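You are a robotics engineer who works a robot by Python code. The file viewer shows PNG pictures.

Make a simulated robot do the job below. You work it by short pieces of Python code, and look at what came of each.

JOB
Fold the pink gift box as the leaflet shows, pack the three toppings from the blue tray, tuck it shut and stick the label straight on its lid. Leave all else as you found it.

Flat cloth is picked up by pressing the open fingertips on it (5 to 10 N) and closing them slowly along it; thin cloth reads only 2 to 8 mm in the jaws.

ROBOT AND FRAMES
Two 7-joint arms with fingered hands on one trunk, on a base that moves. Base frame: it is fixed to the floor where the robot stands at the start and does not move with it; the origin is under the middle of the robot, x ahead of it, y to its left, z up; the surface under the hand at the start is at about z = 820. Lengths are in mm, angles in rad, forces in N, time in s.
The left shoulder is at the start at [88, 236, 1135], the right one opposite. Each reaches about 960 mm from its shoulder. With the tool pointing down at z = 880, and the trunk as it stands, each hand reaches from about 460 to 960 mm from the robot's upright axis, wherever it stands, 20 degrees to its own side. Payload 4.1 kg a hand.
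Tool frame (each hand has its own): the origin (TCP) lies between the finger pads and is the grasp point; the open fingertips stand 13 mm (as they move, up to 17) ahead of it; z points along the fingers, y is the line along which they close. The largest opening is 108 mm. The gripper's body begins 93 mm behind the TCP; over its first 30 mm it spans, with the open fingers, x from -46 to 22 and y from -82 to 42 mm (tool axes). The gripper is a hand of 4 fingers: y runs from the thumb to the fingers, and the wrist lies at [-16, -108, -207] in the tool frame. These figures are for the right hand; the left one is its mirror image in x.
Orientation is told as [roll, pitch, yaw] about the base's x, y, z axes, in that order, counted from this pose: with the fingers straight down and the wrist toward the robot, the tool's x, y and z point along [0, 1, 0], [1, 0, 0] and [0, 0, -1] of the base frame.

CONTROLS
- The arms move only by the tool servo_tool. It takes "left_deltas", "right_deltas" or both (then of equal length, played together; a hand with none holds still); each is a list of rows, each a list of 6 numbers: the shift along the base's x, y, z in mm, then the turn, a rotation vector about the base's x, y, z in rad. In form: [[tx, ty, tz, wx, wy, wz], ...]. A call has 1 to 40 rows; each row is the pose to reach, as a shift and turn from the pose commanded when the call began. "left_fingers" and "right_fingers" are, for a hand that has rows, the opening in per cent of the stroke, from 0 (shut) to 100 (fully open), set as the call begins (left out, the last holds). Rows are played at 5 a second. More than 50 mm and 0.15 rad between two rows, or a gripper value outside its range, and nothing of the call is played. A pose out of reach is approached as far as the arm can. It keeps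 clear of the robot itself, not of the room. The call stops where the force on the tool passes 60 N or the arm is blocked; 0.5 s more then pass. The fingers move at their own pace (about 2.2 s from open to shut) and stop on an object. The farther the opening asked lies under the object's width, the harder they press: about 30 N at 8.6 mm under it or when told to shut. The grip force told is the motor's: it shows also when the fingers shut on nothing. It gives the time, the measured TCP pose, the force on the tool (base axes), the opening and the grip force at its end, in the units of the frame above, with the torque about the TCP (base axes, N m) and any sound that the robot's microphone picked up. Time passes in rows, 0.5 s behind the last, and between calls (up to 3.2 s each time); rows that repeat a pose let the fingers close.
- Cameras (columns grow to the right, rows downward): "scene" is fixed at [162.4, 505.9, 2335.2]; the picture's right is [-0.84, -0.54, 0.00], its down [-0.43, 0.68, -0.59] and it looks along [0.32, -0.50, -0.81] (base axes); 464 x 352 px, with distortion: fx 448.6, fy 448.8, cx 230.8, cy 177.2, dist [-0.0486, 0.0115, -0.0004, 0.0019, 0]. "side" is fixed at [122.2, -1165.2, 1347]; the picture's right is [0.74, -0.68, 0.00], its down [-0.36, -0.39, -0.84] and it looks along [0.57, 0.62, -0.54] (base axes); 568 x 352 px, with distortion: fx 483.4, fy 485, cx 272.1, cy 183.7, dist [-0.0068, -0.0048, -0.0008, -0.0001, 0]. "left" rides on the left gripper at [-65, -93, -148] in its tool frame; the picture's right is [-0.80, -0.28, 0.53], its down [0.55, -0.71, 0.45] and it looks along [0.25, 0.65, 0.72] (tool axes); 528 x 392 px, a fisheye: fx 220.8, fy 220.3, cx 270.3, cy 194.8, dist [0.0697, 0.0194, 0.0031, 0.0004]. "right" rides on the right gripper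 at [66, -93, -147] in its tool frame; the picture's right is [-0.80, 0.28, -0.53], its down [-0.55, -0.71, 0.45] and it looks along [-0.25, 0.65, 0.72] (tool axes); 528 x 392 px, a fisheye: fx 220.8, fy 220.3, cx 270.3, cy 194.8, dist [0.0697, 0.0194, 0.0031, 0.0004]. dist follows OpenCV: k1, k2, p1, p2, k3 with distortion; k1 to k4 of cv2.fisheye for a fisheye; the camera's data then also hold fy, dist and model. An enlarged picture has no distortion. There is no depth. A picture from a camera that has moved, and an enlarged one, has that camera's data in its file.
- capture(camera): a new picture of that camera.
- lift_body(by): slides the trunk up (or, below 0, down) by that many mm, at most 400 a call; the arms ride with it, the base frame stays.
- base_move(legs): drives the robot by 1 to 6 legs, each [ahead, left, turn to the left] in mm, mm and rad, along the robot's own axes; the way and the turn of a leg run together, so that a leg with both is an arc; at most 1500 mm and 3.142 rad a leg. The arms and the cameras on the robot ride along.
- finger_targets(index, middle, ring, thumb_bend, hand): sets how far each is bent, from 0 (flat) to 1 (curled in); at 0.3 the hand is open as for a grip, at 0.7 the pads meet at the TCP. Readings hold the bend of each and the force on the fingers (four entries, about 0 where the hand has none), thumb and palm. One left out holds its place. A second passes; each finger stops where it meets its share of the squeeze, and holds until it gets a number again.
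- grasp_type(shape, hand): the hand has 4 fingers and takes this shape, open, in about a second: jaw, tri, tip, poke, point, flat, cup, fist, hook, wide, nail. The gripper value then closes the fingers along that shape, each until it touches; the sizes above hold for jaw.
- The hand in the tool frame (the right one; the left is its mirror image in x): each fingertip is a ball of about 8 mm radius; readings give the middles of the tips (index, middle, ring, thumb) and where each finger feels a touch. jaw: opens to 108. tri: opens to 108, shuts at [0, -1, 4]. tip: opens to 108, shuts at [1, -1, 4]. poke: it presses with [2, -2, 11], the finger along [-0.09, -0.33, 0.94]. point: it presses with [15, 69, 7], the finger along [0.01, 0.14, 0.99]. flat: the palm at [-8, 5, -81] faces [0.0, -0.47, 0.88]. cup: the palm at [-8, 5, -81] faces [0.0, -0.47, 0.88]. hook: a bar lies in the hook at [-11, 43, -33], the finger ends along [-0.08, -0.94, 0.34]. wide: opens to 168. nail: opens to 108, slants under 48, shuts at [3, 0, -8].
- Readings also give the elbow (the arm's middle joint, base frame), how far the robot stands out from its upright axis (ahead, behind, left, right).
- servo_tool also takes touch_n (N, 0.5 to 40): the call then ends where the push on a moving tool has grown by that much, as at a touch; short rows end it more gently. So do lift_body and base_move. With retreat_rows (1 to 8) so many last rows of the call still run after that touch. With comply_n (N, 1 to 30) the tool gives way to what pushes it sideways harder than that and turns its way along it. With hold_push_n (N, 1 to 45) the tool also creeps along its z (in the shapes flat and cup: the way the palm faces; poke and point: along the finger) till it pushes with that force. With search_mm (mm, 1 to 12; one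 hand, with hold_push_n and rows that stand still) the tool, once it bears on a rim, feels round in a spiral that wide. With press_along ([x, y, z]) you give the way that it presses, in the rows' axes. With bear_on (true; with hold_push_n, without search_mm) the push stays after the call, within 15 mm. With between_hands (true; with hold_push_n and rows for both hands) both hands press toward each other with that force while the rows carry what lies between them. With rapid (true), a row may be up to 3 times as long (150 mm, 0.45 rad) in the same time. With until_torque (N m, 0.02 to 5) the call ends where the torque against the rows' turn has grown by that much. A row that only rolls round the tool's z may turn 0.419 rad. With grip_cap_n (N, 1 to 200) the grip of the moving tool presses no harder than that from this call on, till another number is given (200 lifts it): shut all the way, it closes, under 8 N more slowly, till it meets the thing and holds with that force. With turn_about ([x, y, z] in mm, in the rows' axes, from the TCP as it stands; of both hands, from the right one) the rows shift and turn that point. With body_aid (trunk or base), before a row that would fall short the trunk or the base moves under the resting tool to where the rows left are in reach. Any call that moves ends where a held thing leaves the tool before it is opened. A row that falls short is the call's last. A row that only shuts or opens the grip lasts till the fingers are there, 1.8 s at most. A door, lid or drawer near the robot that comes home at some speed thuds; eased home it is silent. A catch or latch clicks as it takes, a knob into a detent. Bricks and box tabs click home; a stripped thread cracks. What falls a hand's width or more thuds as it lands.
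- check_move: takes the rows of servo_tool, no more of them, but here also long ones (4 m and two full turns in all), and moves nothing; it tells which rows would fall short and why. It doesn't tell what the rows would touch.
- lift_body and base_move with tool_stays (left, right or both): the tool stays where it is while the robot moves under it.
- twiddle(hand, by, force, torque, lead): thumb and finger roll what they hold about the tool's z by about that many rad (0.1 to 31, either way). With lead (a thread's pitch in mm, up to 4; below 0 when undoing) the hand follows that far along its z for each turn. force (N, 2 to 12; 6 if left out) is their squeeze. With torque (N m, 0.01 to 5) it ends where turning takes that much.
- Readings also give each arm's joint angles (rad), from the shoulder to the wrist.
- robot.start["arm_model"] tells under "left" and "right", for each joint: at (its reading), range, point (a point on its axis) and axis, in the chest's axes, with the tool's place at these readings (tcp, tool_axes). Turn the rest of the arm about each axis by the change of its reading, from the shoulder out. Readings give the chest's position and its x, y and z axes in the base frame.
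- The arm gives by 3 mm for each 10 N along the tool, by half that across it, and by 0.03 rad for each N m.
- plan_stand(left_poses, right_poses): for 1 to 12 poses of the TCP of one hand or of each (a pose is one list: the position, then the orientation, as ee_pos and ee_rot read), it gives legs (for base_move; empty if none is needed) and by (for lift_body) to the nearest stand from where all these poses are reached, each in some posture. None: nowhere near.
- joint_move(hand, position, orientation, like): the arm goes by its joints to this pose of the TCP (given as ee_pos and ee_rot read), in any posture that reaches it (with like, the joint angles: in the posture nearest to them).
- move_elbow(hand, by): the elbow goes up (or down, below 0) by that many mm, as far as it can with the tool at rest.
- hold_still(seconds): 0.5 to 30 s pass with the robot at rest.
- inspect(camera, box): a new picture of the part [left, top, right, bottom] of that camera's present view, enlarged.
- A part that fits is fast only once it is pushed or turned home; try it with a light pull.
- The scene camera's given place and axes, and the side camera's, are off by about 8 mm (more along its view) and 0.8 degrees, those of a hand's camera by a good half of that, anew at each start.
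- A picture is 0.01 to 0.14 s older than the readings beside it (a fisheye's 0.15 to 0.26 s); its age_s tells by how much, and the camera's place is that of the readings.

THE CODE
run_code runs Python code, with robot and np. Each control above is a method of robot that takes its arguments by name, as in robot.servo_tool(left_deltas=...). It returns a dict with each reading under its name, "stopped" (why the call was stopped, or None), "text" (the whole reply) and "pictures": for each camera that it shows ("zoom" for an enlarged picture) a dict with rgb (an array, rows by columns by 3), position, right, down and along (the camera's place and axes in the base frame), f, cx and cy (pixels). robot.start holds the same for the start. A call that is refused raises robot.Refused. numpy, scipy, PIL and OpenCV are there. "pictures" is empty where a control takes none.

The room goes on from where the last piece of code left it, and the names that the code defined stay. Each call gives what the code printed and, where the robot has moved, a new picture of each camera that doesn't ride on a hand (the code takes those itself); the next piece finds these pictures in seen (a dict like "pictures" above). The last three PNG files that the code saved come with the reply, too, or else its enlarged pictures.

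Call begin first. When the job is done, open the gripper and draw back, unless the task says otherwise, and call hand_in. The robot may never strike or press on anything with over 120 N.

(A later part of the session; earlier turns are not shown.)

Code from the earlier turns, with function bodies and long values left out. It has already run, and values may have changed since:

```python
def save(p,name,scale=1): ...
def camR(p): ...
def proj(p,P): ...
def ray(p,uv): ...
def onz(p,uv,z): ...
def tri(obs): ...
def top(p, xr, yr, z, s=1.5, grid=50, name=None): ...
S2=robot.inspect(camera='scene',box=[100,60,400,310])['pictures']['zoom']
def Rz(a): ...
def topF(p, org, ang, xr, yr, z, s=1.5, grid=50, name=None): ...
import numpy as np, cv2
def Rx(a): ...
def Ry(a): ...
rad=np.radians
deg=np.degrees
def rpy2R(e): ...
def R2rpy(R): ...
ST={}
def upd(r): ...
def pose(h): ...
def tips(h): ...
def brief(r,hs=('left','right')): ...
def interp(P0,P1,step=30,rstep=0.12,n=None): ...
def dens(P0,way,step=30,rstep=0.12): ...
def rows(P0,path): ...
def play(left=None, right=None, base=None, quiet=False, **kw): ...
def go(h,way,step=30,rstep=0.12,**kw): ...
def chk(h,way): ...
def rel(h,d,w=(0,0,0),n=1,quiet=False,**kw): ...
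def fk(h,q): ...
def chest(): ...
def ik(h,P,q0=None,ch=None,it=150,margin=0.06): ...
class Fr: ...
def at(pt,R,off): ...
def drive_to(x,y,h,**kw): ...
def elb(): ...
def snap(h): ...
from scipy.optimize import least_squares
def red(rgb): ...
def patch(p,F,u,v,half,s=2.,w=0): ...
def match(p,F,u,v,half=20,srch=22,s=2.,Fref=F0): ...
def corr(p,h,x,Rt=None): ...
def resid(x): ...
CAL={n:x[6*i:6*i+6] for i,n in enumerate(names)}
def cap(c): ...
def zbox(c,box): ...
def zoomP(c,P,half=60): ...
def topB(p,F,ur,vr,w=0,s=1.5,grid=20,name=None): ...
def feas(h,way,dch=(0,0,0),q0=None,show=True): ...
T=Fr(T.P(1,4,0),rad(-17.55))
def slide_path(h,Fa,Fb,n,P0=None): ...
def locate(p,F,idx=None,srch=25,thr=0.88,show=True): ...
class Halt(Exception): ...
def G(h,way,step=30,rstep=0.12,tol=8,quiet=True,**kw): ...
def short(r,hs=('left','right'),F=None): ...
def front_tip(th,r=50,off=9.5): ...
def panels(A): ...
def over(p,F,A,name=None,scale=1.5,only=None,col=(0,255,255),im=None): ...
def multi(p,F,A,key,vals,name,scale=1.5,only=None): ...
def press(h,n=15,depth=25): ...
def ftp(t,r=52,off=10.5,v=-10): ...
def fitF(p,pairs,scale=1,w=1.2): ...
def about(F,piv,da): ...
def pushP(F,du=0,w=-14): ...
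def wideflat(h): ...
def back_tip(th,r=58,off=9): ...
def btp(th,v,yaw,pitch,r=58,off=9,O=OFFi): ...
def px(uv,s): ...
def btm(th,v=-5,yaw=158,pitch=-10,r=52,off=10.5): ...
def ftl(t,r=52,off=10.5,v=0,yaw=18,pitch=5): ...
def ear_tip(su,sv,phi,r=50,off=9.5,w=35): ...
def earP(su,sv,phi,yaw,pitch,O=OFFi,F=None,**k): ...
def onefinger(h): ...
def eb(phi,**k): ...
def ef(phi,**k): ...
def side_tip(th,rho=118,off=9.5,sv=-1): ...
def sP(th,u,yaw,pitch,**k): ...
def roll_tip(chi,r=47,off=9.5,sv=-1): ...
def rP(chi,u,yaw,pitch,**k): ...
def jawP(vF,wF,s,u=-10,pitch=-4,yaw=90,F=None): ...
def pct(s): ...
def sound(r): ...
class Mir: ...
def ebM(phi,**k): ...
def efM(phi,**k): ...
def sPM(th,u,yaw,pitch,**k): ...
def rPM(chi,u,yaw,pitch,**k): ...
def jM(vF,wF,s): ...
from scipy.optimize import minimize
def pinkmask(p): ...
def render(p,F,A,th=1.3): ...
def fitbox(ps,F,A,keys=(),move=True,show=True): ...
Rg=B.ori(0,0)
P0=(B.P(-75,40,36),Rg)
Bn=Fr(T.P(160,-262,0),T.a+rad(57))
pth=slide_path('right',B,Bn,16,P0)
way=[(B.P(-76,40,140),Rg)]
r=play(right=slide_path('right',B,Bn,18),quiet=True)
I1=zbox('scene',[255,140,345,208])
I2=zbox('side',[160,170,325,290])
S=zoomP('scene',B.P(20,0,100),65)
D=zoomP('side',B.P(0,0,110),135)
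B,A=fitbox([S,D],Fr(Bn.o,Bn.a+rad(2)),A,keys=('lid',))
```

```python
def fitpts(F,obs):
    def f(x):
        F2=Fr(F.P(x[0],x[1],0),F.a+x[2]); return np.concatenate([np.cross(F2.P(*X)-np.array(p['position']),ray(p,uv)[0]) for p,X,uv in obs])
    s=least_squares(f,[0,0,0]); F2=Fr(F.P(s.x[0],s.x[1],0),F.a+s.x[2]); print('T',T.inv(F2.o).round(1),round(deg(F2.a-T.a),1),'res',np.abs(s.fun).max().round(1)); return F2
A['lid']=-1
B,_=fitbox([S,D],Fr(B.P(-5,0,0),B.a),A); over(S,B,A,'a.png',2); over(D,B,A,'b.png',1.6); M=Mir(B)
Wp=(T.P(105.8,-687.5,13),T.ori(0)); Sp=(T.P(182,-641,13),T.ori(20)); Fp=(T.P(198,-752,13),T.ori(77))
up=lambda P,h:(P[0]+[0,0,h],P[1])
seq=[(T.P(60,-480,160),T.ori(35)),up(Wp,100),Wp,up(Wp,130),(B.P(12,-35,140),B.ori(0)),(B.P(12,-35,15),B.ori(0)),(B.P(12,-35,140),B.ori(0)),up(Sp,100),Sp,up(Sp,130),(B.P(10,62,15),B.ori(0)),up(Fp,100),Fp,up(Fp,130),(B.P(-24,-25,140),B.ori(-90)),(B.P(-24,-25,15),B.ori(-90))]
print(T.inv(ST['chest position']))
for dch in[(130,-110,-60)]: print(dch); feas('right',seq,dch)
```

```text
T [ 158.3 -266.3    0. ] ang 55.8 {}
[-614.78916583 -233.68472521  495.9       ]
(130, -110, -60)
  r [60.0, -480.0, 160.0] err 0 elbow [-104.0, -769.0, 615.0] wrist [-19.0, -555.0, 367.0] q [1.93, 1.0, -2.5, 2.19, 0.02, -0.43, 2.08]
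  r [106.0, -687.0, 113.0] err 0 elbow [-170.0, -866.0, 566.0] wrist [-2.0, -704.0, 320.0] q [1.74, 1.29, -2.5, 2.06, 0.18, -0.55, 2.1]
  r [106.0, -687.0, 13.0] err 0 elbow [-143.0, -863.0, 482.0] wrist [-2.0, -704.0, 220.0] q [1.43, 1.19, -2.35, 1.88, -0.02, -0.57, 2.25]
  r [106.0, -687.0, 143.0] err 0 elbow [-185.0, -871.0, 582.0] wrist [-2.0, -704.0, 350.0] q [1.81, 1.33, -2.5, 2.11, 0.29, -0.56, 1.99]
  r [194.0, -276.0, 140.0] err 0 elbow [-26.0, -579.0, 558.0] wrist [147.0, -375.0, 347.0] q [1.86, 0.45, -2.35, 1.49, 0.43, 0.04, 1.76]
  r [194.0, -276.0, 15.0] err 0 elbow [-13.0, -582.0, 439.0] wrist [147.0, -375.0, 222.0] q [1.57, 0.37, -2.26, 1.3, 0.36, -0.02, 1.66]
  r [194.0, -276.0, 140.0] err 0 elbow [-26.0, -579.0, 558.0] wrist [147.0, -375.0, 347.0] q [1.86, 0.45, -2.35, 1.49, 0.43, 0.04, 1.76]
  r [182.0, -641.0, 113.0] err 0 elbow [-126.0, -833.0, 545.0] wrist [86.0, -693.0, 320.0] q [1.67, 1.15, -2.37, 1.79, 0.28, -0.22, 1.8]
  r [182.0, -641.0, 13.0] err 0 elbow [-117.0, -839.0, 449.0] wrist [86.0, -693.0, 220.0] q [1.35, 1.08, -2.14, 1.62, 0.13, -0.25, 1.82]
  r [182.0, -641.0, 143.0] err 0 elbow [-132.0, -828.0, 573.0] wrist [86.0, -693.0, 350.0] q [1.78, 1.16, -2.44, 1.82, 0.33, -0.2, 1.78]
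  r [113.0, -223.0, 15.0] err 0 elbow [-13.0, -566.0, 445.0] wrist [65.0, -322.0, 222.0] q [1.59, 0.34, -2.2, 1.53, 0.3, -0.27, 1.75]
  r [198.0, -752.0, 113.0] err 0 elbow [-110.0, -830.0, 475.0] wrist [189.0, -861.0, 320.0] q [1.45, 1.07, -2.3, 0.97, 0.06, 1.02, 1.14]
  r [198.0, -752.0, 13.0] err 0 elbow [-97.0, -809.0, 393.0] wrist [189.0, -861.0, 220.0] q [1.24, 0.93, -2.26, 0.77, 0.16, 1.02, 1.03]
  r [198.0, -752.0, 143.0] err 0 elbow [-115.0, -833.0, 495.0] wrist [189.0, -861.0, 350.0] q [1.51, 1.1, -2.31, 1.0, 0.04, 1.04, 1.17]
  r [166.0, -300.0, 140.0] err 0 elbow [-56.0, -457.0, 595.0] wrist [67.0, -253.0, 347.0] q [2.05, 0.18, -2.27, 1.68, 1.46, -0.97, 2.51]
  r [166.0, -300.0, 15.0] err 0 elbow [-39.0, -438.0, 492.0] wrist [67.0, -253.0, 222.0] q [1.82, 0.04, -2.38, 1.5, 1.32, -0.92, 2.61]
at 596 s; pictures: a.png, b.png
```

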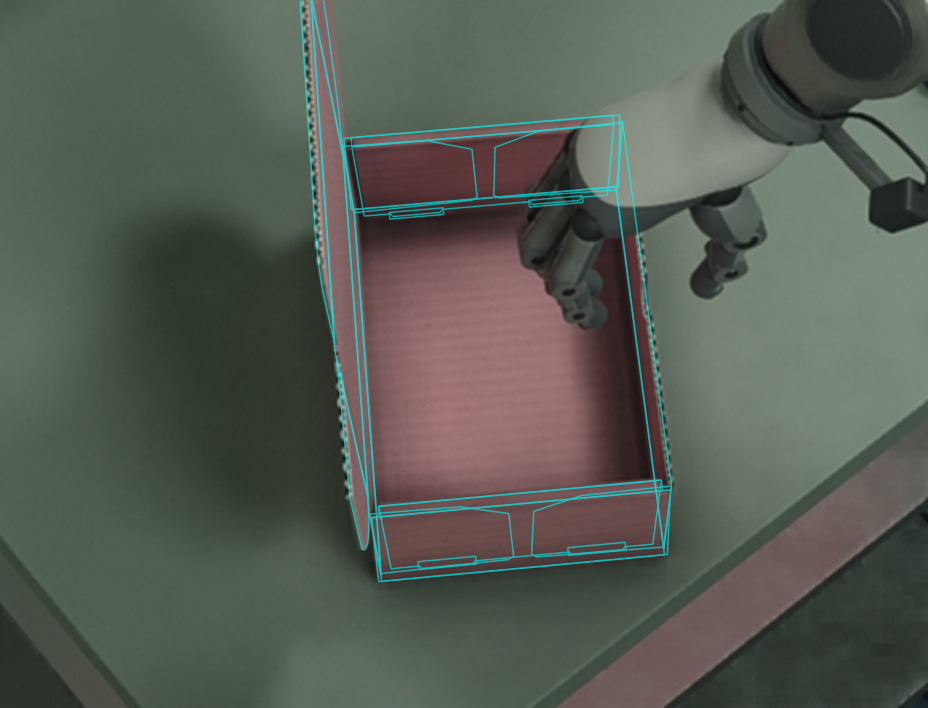

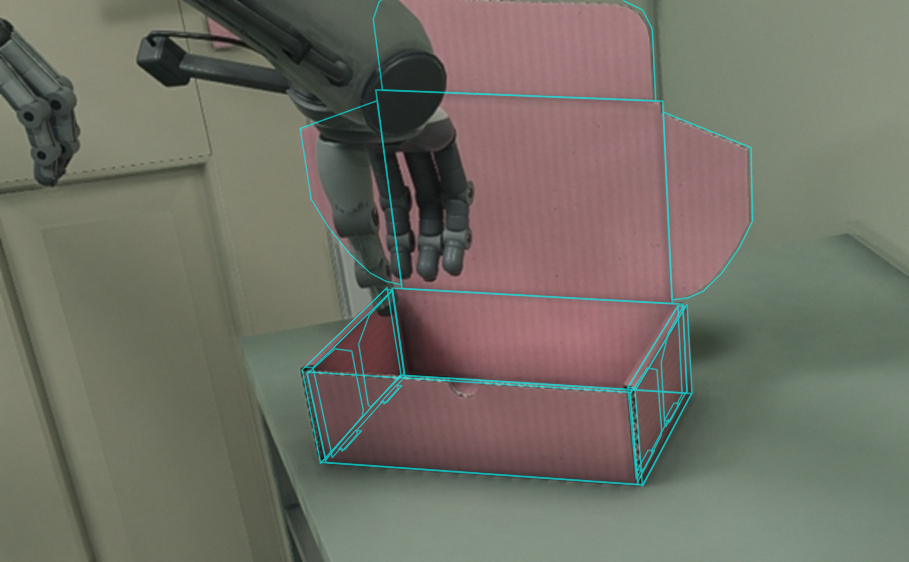

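```python
p=T.P(-618,-345,0); drive_to(p[0],p[1],T.a)
G('left',(T.P(-70,0,190),T.ori(-20,-15)),tol=12)
p=T.P(-495,-345,0); drive_to(p[0],p[1],T.a,tool_stays='both'); print(elb())
G('right',[(T.P(70,-520,160),T.ori(35)),(T.P(105,-680,110),T.ori(0))],step=30,tol=12,right_fingers=70); print(elb(),ST['right_fingertips'],ST['right_joint angles'])
topB(cap('right'),T,(20,280),(-850,-550),18,s=3,grid=20,name='a.png')
```

```text
None [-87.1, -53.9, -0.309] [771.0, 289.0, 625.0, 466.0]
None [29.9, -90.3, -0.31] [645.0, 289.0, 697.0, 447.0]
elbows T: L[-430.0, 280.0, 516.0] R[-55.0, -712.0, 600.0]
elbows T: L[-428.0, 280.0, 518.0] R[-174.0, -881.0, 549.0] [[9.3, 44.6, 3.7], [-8.4, 45.1, 3.3], [-26.3, 45.9, 0.3], [-5.5, -46.7, 2.8]] [1.391, 1.271, -2.185, 1.983, 0.176, -0.644, 1.986]
at 606 s; pictures: scene, side, a.png
```

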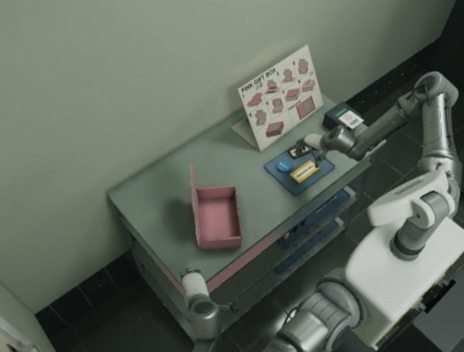

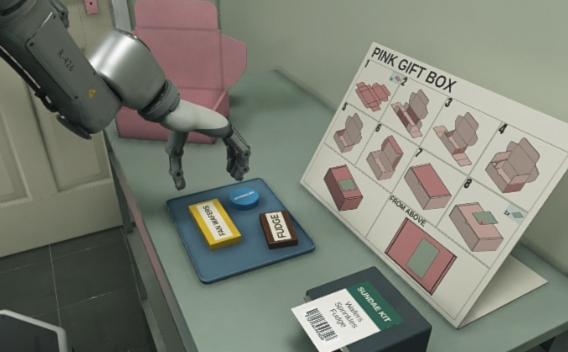

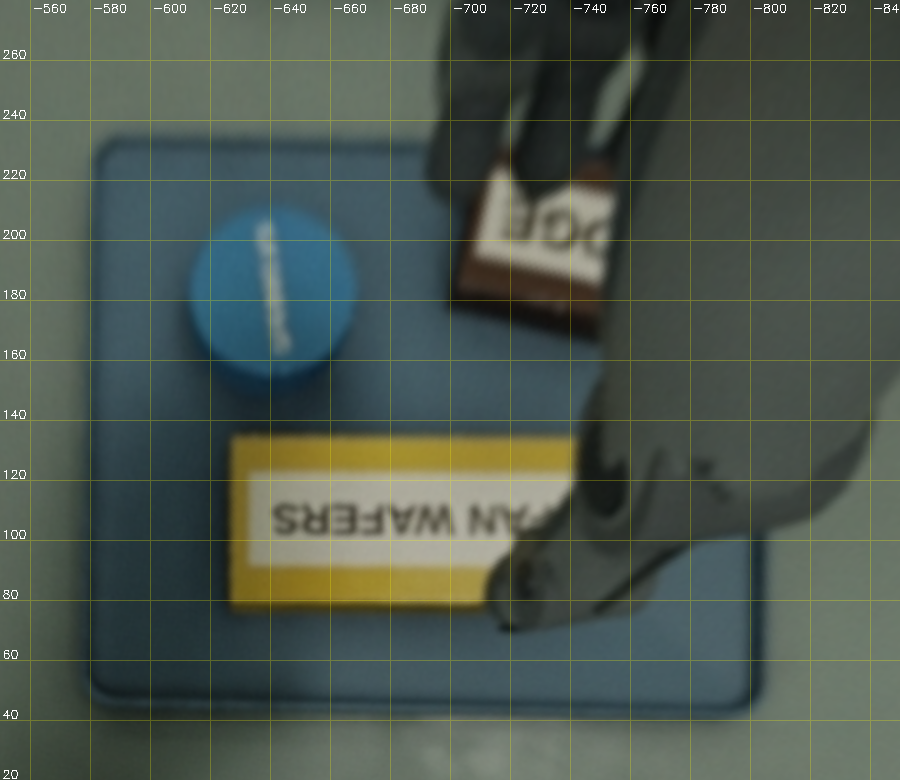

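```python
print(pose('right'), pose('left'))
print(A)
print(Wp, Sp, Fp)
S=zoomP('scene',T.P(150,-480,50),130); save(S,'s.png',1)
D=zoomP('side',T.P(150,-480,50),200); save(D,'d.png',1)
p=cap('right'); save(p,'r.png',2)
```

```text
(array([ 500.6, -594.6,  929.4]), array([[ 0.30505422,  0.95233167, -0.00251478],
       [ 0.95233289, -0.30505803, -0.00129455],
       [-0.00199999, -0.002     , -0.999996  ]])) (array([ 540.1,  108.3, 1008.6]), array([[ 0.60577661,  0.76853729,  0.2058765 ],
       [ 0.79563419, -0.58545903, -0.15557622],
       [ 0.00096613,  0.25804681, -0.96613193]]))
<lambda> (P, h)
{'f': 88, 'b': 88, 'lid': -1, 'ebr': 90, 'efr': 90, 'sr': 90, 'tr': 90, 'ir': 90, 'ebl': 90, 'efl': 90, 'sl': 90, 'tl': 90, 'il': 90}
(array([ 500.70621453, -601.87705423,  833.        ]), array([[ 0.30153796,  0.95345417,  0.        ],
       [ 0.95345417, -0.30153796,  0.        ],
       [ 0.        ,  0.        , -1.        ]])) (array([ 587.3809376 , -580.51862777,  833.        ]), array([[-0.04274754,  0.99908591,  0.        ],
       [ 0.99908591,  0.04274754,  0.        ],
       [ 0.        ,  0.        , -1.        ]])) (array([ 569.1654908 , -691.17664825,  833.        ]), array([[-0.86118592,  0.50829008,  0.        ],
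       [ 0.50829008,  0.86118592,  0.        ],
       [ 0.        ,  0.        , -1.        ]]))
at 606 s; pictures: s.png, d.png, r.png
```

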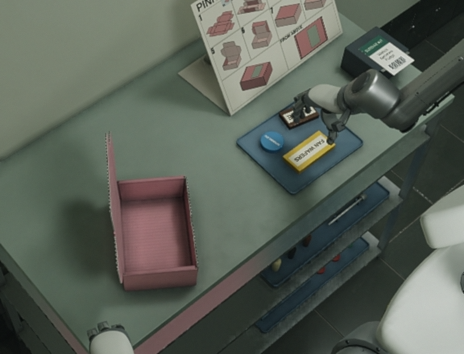

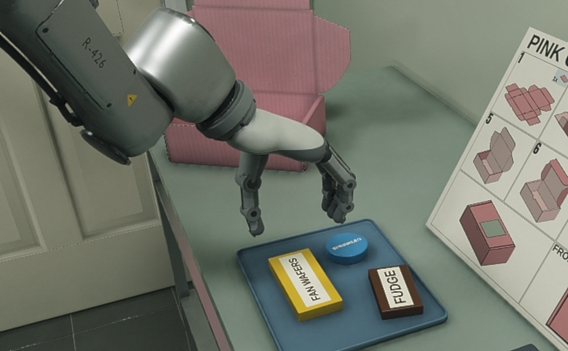

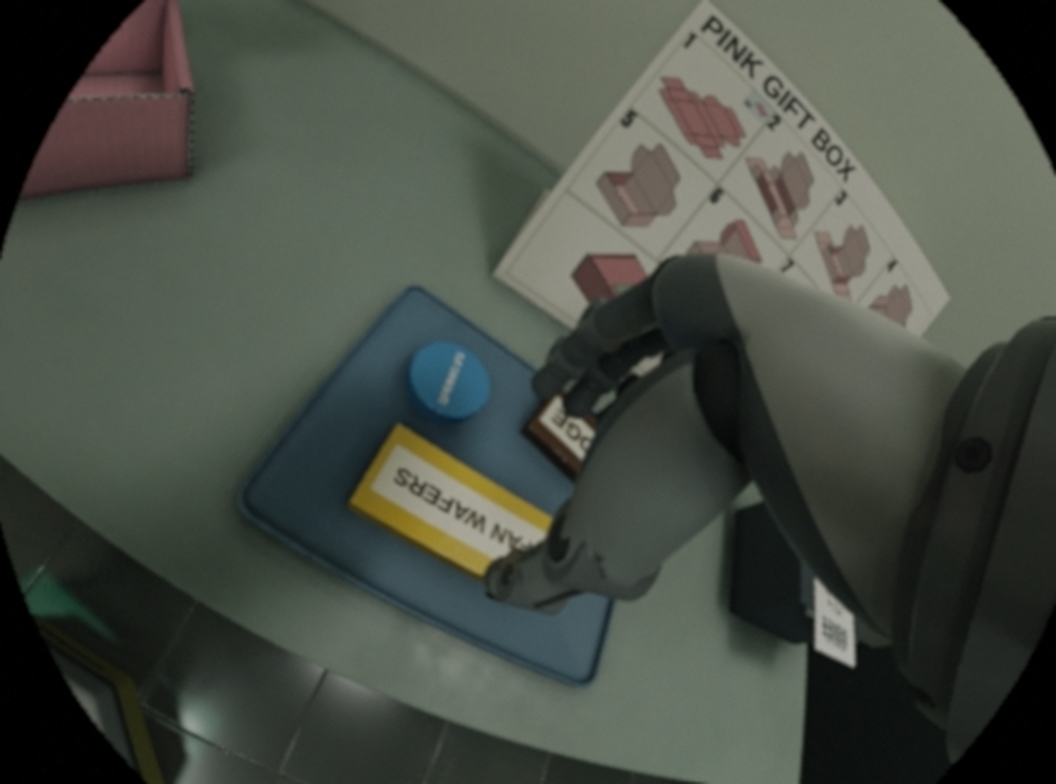

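```python
for P in (Wp,Sp,Fp): print(T.inv(P[0]))
Z=zoomP('side',T.P(370,-830,150),110); save(Z,'leaf.png',2)
print(tips('right'))
print(ST.keys())
```

```text
[ 105.8 -687.5   13. ]
[ 182. -641.   13.]
[ 198. -752.   13.]
[[ 545.9016918  -599.35368198  925.59221491]
 [ 540.97940391 -616.36198524  926.02661322]
 [ 536.28834309 -633.64890666  929.06080112]
 [ 454.44127166 -585.59524578  926.70441111]]
dict_keys(['stopped', 'text', 'clock', 'left_ee_pos', 'left_ee_rot', 'left_contact_force', 'left_mean force', 'left_moment', 'left_grip_width', 'left_grasp_force', 'left_shape', 'left_bend', 'left_finger forces', 'left_fingertips', 'left_joint angles', 'left_elbow', 'right_ee_pos', 'right_ee_rot', 'right_contact_force', 'right_mean force', 'right_moment', 'right_grip_width', 'right_grasp_force', 'right_shape', 'right_bend', 'right_finger forces', 'right_fingertips', 'right_joint angles', 'right_elbow', 'trunk travel left (down, up)', 'robot x, y, heading', 'stands out', 'chest position', 'chest axes', 'stops so far', 'stopped in leg 1', "left joints allow a turn about the tool's z of", "right joints allow a turn about the tool's z of", 'left_touch', 'stopped in row 9 (left hand)', 'stopped in row 8 (left hand)', 'stopped in row 6 (left hand)', 'stopped in row 7 (left hand)', 'right hand out of reach, approached as far as the arm can', 'right_touch', 'stopped in row 28 (right hand)', 'left_still pressing with', 'stopped in row 2 (left hand)', 'stopped in row 3 (left hand)', 'stopped in row 10 (left hand)', 'heard', 'stopped in row 8 (right hand)', 'right_still pressing with'])
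at 606 s; pictures: leaf.png
```

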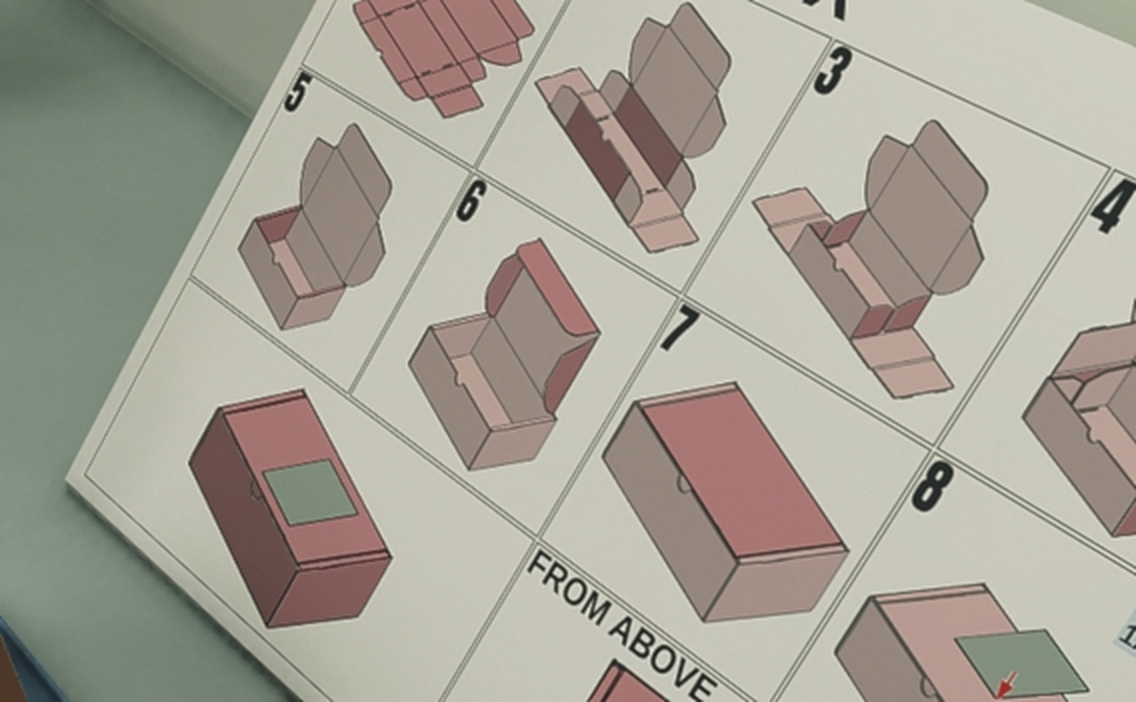

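```python
R0=T.ori(0)
G('right',(T.P(106,-679,45),R0),step=25)
p=cap('right'); save(p,'r.png',2)
r=rel('right',(0,0,-34),n=10,touch_n=3)
print(T.inv(pose('right')[0]), [T.inv(t).round(0) for t in tips('right')])
D=zoomP('side',T.P(110,-685,20),50); save(D,'d.png',1.5)
```

```text
t=610.4 stop=stopped in row 10 (right hand): the force on the tool changed by as much as was asked; the commanded pose now lies on the row's line, as far along as the tool got
 l p=[539.9, 108.3, 1008.6] rpy=[0.1, -15.0, -37.3] F=[0.0, -0.2, -0.3] M=[0.0, 0.0, 0.0] w=38.3 ff=[0.0, 0.0, 0.1, 0.0, 0.0, 0.1]
 r p=[505.3, -593.2, 838.8] rpy=[0.2, -0.1, -17.1] F=[0.2, 0.6, 1.4] M=[-0.04, -0.03, 0.01] w=76.1 ff=[0.0, 1.2, 0.0, 0.1, 0.0, 0.1]
  right_touch: [None, [-12.6, 46.0, 13.1], None, None]
  right joints allow a turn about the tool's z of: [2.094, -6.283]
  stops so far: 1
  stopped in row 10 (right hand): the force on the tool changed by as much as was asked; the commanded pose now lies on the row's line, as far along as the tool got
[ 107.56350269 -677.84162574   18.8       ] [array([ 152., -668.,   15.]), array([ 154., -687.,   14.]), array([ 154., -704.,   19.]), array([  61., -684.,   16.])]
at 610 s; pictures: scene, side, r.png, d.png
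```

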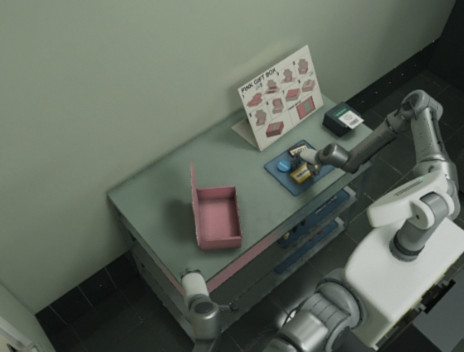

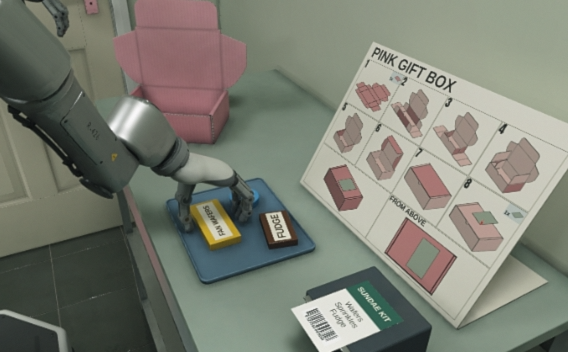

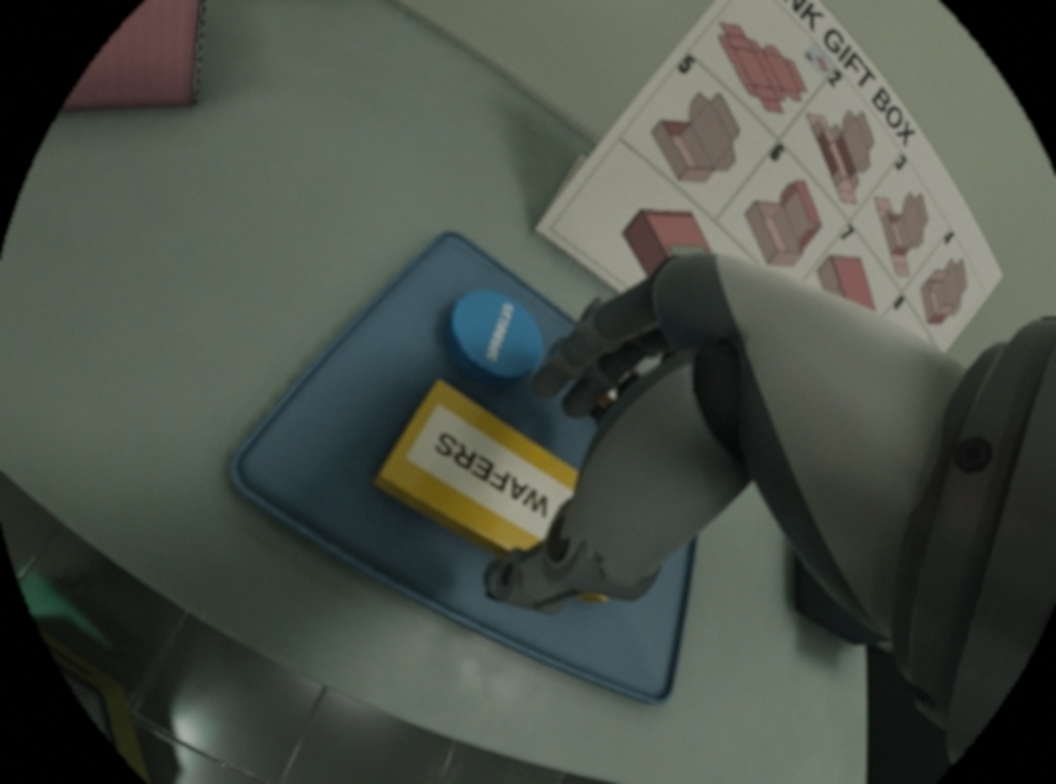

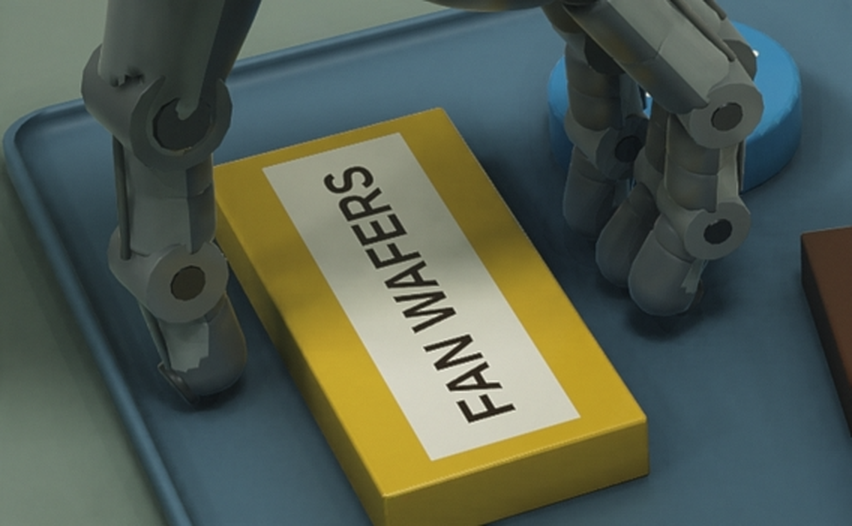

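```python
r=rel('right',(0,0,0.7),n=8,right_fingers=35,grip_cap_n=14)
print([T.inv(t).round(0) for t in tips('right')])
D=zoomP('side',T.P(110,-685,20),50); save(D,'d0.png',1.5)
r=rel('right',(0,0,30),n=5)
D=zoomP('side',T.P(110,-685,40),50); save(D,'d.png',1.5)
p=cap('right'); save(p,'r.png',2)
```

```text
t=613.3 stop=None
 l p=[539.9, 108.1, 1008.7] rpy=[0.1, -15.0, -37.3] F=[0.4, 0.3, -0.1] M=[0.05, -0.01, -0.04] w=38.3 ff=[0.0, 0.0, 0.0, 0.0, 0.1, 0.0]
 r p=[505.2, -595.9, 837.1] rpy=[0.2, -0.1, -17.2] F=[0.3, -0.7, 0.8] M=[-0.01, -0.01, -0.04] w=49.7 ff=[8.8, 3.7, 2.5, 0.0, 14.1, 0.0]
  right_touch: [[10.2, 28.1, 5.1], [-9.3, 26.6, 4.1], [-27.5, 25.1, -0.1], [-3.1, -28.6, 2.3]]
  right joints allow a turn about the tool's z of: [2.094, -6.283]
  stops so far: 1
[array([ 140., -671.,   13.]), array([ 141., -690.,   13.]), array([ 140., -708.,   16.]), array([  75., -683.,   13.])]
t=614.8 stop=None
 l p=[539.9, 108.0, 1008.7] rpy=[0.1, -15.0, -37.3] F=[-0.2, -0.5, -0.3] M=[0.02, 0.01, -0.02] w=38.3 ff=[0.0, 0.2, 0.1, 0.0, 0.1, 0.0]
 r p=[504.4, -595.9, 867.4] rpy=[0.1, 0.1, -17.2] F=[0.7, 0.2, 0.3] M=[0.0, -0.02, -0.03] w=49.6 ff=[7.7, 3.5, 2.4, 0.0, 13.7, 0.0]
  right_touch: [[8.7, 27.2, 4.0], [-9.9, 26.3, 3.8], [-27.3, 26.0, 0.0], [-3.4, -28.5, 2.3]]
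  right joints allow a turn about the tool's z of: [1.92, -6.283]
  stops so far: 1
at 615 s; pictures: scene, side, d0.png, d.png, r.png
```

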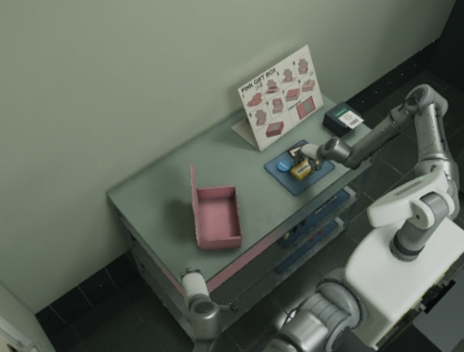

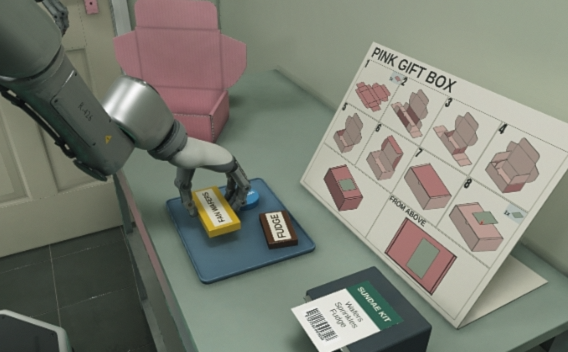

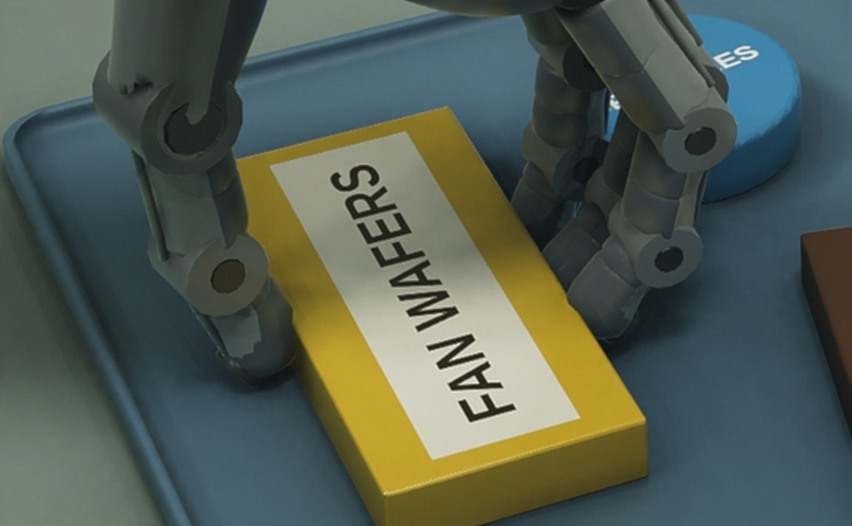

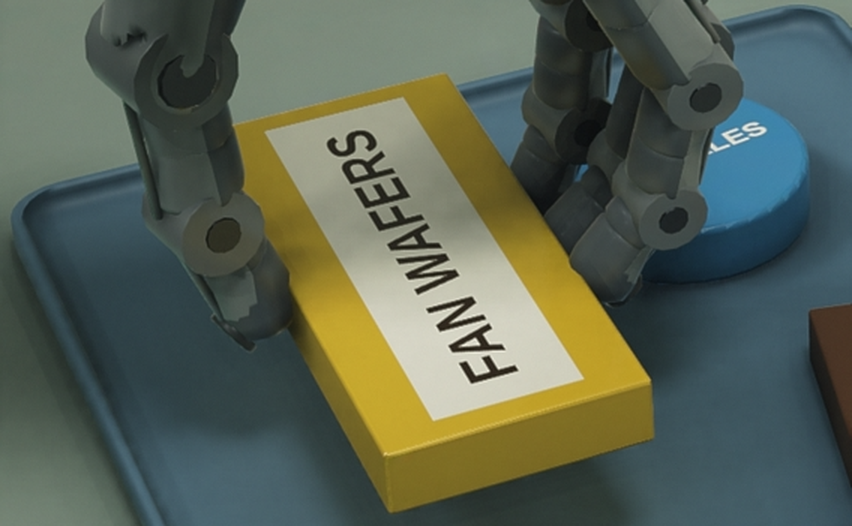

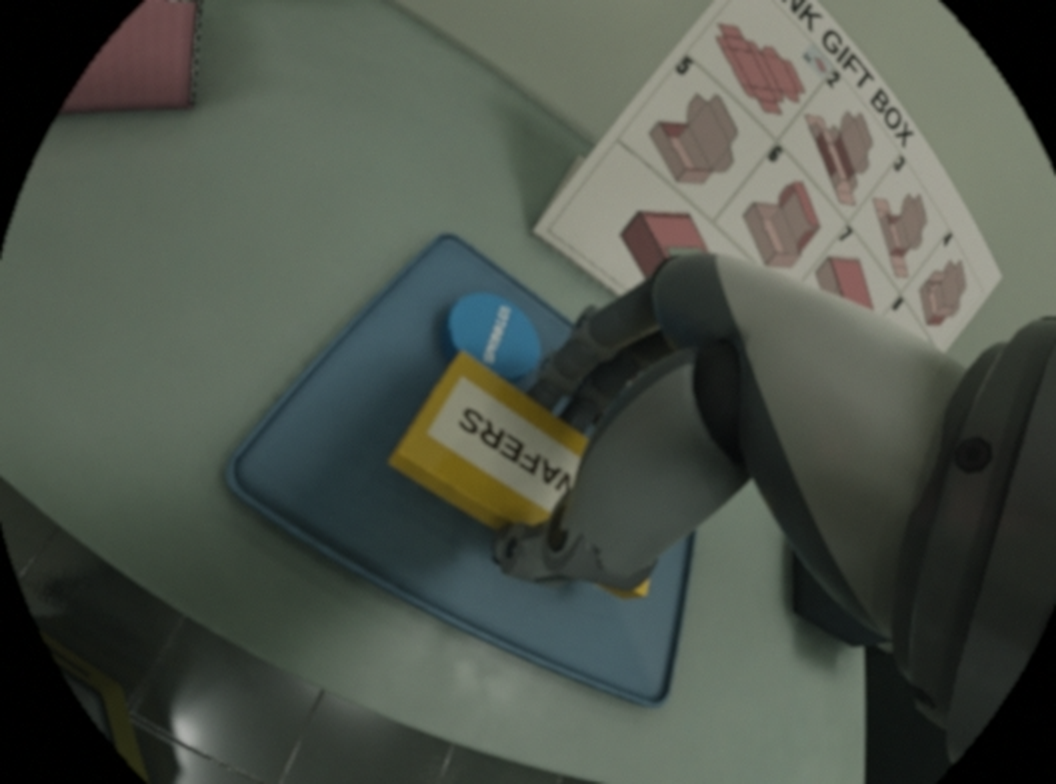

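```python
way=[(T.P(106,-680,125),T.ori(0)),(B.P(-50,-200,125),B.ori(-20)),(B.P(-10,-28,120),B.ori(0))]
print(chk('right',way))
feas('right',way+[(B.P(8,-28,18),B.ori(0))])
```

```text
right check: every row is in reach
right fingertips at the last pose, as now bent (base frame): [[707.0, -216.0, 936.0], [719.0, -231.0, 936.0], [729.0, -244.0, 940.0], [663.0, -265.0, 937.0]]
{'stopped': None, 'text': 'every row is in reach\nright fingertips at the last pose, as now bent (base frame): [[707.0, -216.0, 936.0], [719.0, -231.0, 936.0], [729.0, -244.0, 940.0], [663.0, -265.0, 937.0]]', 'every row is in reach': '', 'right fingertips at the last pose, as now bent (base frame)': [[707.0, -216.0, 936.0], [719.0, -231.0, 936.0], [729.0, -244.0, 940.0], [663.0, -265.0, 937.0]], 'pictures': {}}
  r [106.0, -680.0, 125.0] err 0 elbow [-179.0, -882.0, 554.0] wrist [-2.0, -696.0, 332.0] q [1.42, 1.29, -2.17, 2.0, 0.23, -0.64, 1.93]
  r [296.0, -420.0, 125.0] err 0 elbow [-24.0, -618.0, 541.0] wrist [217.0, -497.0, 332.0] q [1.65, 0.48, -2.44, 1.2, 0.74, 0.06, 1.59]
  r [176.0, -290.0, 120.0] err 0 elbow [-23.0, -605.0, 543.0] wrist [128.0, -389.0, 327.0] q [1.65, 0.46, -2.23, 1.48, 0.53, -0.09, 1.49]
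  r [186.0, -275.0, 18.0] err 0 elbow [-28.0, -577.0, 442.0] wrist [139.0, -374.0, 225.0] q [1.44, 0.32, -2.21, 1.19, 0.51, -0.05, 1.43]
at 615 s; pictures: scene, side
```

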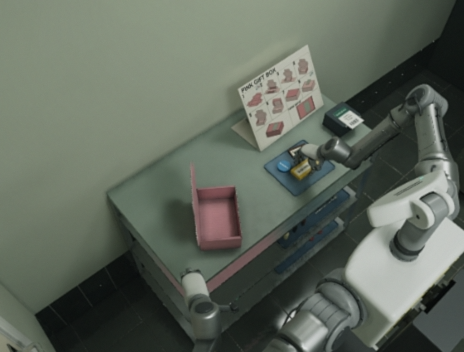

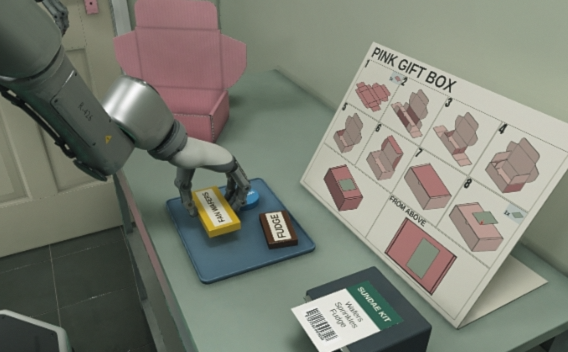

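```python
G('right',[(T.P(106,-680,120),T.ori(0)),(B.P(-10,-28,115),B.ori(0))],step=30,rstep=0.1,quiet=False)
S=zoomP('scene',B.P(20,0,100),70); over(S,B,A,'s.png',1.5)
D=zoomP('side',B.P(0,0,110),135); over(D,B,A,'d.png',1.5)
p=cap('right'); over(p,B,A,'r.png',2)
```

```text
t=618.2 stop=stopped in row 15 (right hand): the held thing left the tool; the commanded pose is now the measured one
 l p=[539.6, 106.5, 1008.6] rpy=[0.1, -15.0, -37.3] F=[0.3, -0.4, 1.0] M=[0.02, -0.04, 0.0] w=38.3 ff=[0.0, 0.0, 0.1, 0.0, 0.0, 0.0]
 r p=[635.5, -341.4, 937.0] rpy=[0.1, 0.3, 22.5] F=[-0.5, 0.0, 0.3] M=[0.02, 0.01, 0.01] w=35.9 ff=[0.1, 0.1, 0.0, 0.0, 0.0, 0.0]
  right joints allow a turn about the tool's z of: [2.443, -2.094]
  stops so far: 1
  stopped in row 15 (right hand): the held thing left the tool; the commanded pose is now the measured one
Traceback (most recent call last):
  File "code97", line 2, in <module>
    G('right',[(T.P(106,-680,120),T.ori(0)),(B.P(-10,-28,115),B.ori(0))],step=30,rstep=0.1,quiet=False)
    ~^^^^^^^^^^^^^^^^^^^^^^^^^^^^^^^^^^^^^^^^^^^^^^^^^^^^^^^^^^^^^^^^^^^^^^^^^^^^^^^^^^^^^^^^^^^^^^^^^^
  File "code27", line 7, in G
    brief(r); raise Halt('off by %.1f'%e)
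              ^^^^^^^^^^^^^^^^^^^^^^^^^^^
Halt: off by 110.1
at 618 s; pictures: scene, side
```

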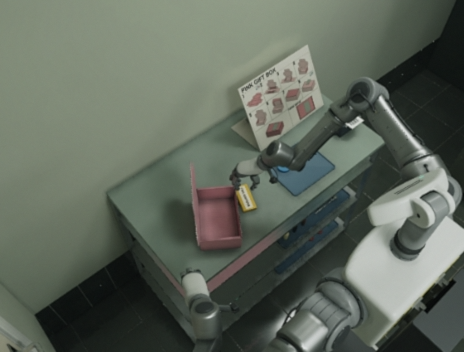

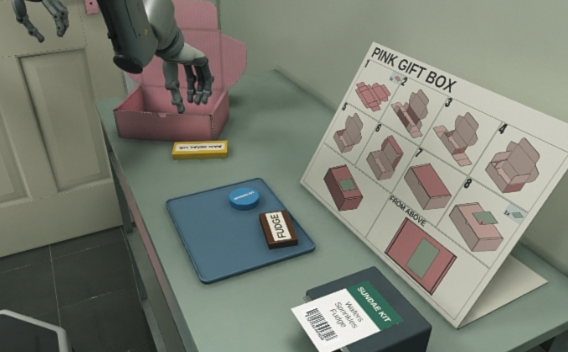

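```python
print(ST.get('text'))
S=zoomP('scene',T.P(160,-420,10),30); save(S,'s.png',1.5)
D=zoomP('side',T.P(160,-420,10),45); save(D,'d.png',1.5)
p=cap('right'); save(p,'r.png',2)
print(T.inv(pose('right')[0]))
```

```text
clock: 618.2
left_ee_pos: [539.6, 106.5, 1008.6]
left_ee_rot: [0.002, -0.262, -0.651]
left_contact_force: [0.3, -0.4, 1.0]
left_moment: [0.02, -0.04, 0.0]
left_grip_width: 38.3
left_grasp_force: 0.0
left_shape: jaw
left_bend: [0.56, 0.56, 0.56, 0.56]
left_finger forces: [0.0, 0.0, 0.1, 0.0, 0.0, 0.0]
left_fingertips: [[-9.2, 25.9, 4.3], [8.8, 26.7, 4.3], [27.4, 26.9, 0.7], [1.2, -26.8, 2.6]]
left_joint angles: [-0.218, 1.67, -0.628, 2.393, -0.349, -0.473, 1.662]
left_elbow: [279.8, 480.6, 1338.0]
right_ee_pos: [635.5, -341.4, 937.0]
right_ee_rot: [0.002, 0.006, 0.393]
right_contact_force: [-0.5, 0.0, 0.3]
right_moment: [0.02, 0.01, 0.01]
right_grip_width: 35.9
right_grasp_force: 0.1
right_shape: jaw
right_bend: [0.56, 0.57, 0.56, 0.57]
right_finger forces: [0.1, 0.1, 0.0, 0.0, 0.0, 0.0]
right_fingertips: [[9.1, 26.4, 4.1], [-9.6, 25.7, 3.1], [-26.8, 26.8, 0.8], [-1.7, -27.2, 3.1]]
right_joint angles: [1.56, 0.73, -2.162, 1.735, 0.353, -0.358, 1.655]
right_elbow: [350.1, -579.3, 1362.2]
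right joints allow a turn about the tool's z of: [2.443, -2.094]
trunk travel left (down, up): [-827.0, 113.0]
robot x, y, heading: [29.8, -90.3, -0.31]
stands out: [724.0, 289.0, 696.0, 450.0]
chest position: [33.5, -93.8, 1320.2]
chest axes: [[0.9537, -0.3008, -0.0027], [0.3008, 0.9537, 0.0003], [0.0025, -0.0011, 1.0]]
stops so far: 1
stopped in row 15 (right hand): the held thing left the tool; the commanded pose is now the measured one
[ 155.77597761 -398.50162276  117.        ]
at 618 s; pictures: s.png, d.png, r.png
```

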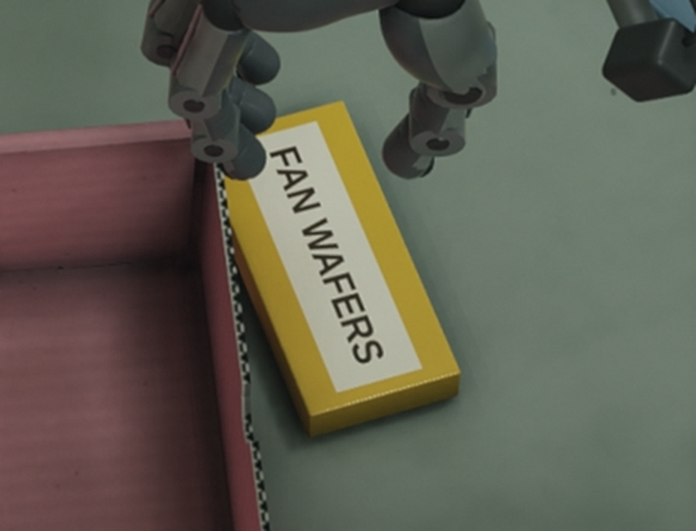

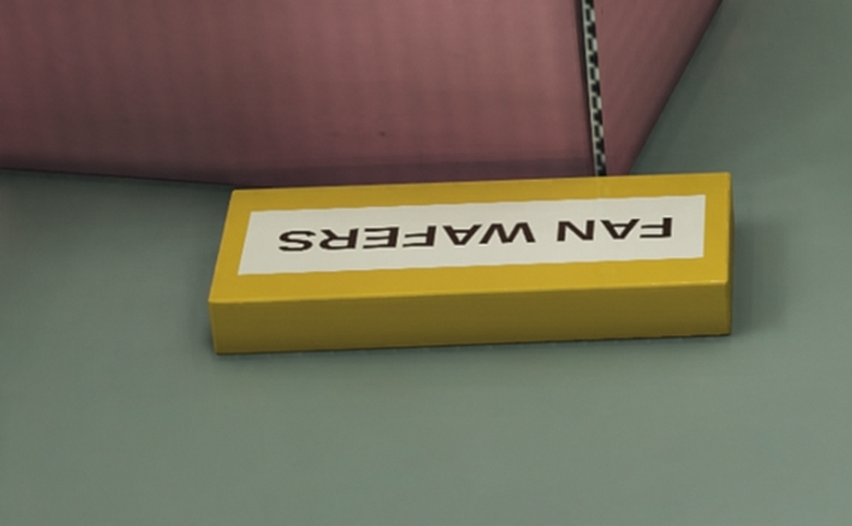

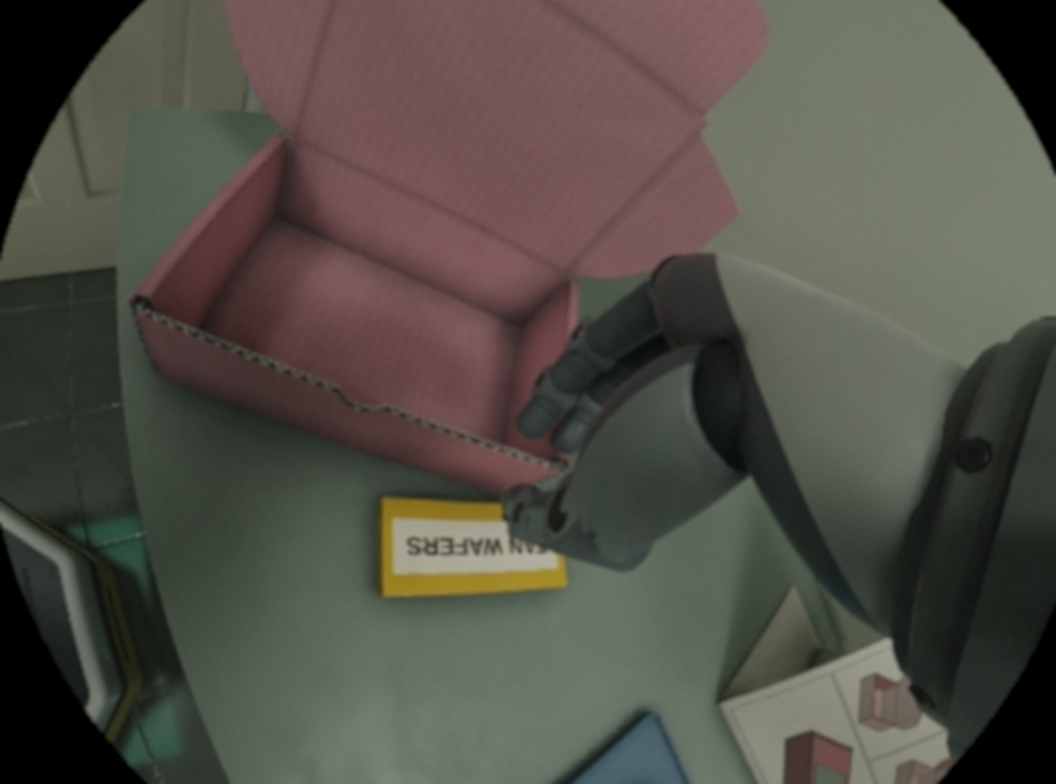

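```python
import inspect as _i
for a,b in (((461,374),(209,301)),((311,417),(232,190)),((343,101),(731,279)),((459,394),(214,354))):
    X,res=tri([(S,px(a,1.5)),(D,px(b,1.5))]); print(T.inv(X).round(1),B.inv(X).round(1),np.round(res,1))
cs=[T.inv(onz(D,px(b,1.5),834.5)[0]) for b in ((232,190),(730,173),(731,279),(209,301))]
print(np.round(cs,1)); c=np.mean(cs,0); d=(cs[1]+cs[2]-cs[0]-cs[3])/2; print(c,np.linalg.norm(d),np.degrees(np.arctan2(d[1],d[0])))
cs=[T.inv(onz(p,px(b,2),834.5)[0]) for b in ((381,497),(567,586),(382,597))]
print(np.round(cs,1))
print(fitbox([zoomP('scene',B.P(20,0,100),65),zoomP('side',B.P(0,0,110),135)],B,A,keys=()))
```

```text
[ 105.8 -418.5   13.1] [-155.4  -42.1   13.1] [0.7 0.7]
[ 125.7 -368.1   13.3] [-102.5  -30.2   13.3] [0.7 0.7]
[ 216.9 -462.6   13.6] [-129.5 -158.8   13.6] [1.3 1.3]
[ 105.7 -418.7   -0.6] [-155.7  -42.1   -0.6] [0.3 0.3]
[[ 125.9 -369.9   14.5]
 [ 236.7 -413.9   14.5]
 [ 217.9 -463.2   14.5]
 [ 106.  -420.6   14.5]]
[ 171.60123939 -416.89847087   14.5       ] 119.4706596729321 -21.26066719185601
[[ 123.9 -374.2   14.5]
 [ 214.  -470.1   14.5]
 [ 103.5 -425.3   14.5]]
T [ 157.6 -267.     0. ] ang 56.1 {}
(<Fr object at 0x7f049691d910>, {'f': 88, 'b': 88, 'lid': -1, 'ebr': 90, 'efr': 90, 'sr': 90, 'tr': 90, 'ir': 90, 'ebl': 90, 'efl': 90, 'sl': 90, 'tl': 90, 'il': 90})
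at 618 s; pictures: 656_zoom.png, 658_zoom.png
```

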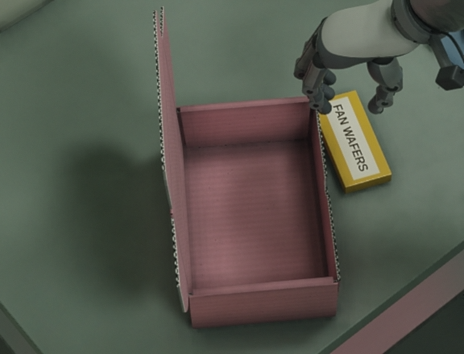

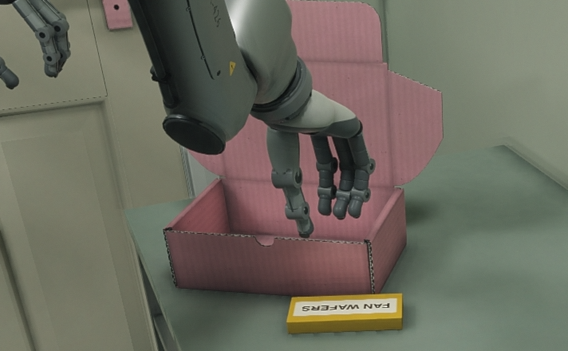

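```python
B=Fr(T.P(158,-266.6,0),T.a+np.radians(56)) if hasattr(T,'a') else B
print(T.inv(B.P(0,0,0)),T.inv(B.P(100,0,0)))
c=np.array([170.,-417.5]); a=np.radians(-21.5); d=np.array([np.cos(a),np.sin(a)]); n=np.array([-d[1],d[0]])
s0=c-d*(60+68)+n*4
Rk=T.ori(-22)
G('right',[(T.P(*s0,117),Rk)],right_fingers=70)
G('right',[(T.P(*s0,17),Rk)],step=20,touch_n=4)
print([B.inv(t).round(0) for t in tips('right')])
S=zoomP('scene',T.P(140,-400,30),45); save(S,'s.png',1.5)
D=zoomP('side',T.P(140,-400,30),70); save(D,'d.png',1.5)
```

```text
[ 158.  -266.6    0. ] [ 213.91929035 -183.69624274    0.        ]
[array([-123.,  -12.,   13.]), array([-142.,  -16.,   13.]), array([-160.,  -19.,   15.]), array([-155.,   75.,   14.])]
at 625 s; pictures: scene, side, s.png, d.png
```

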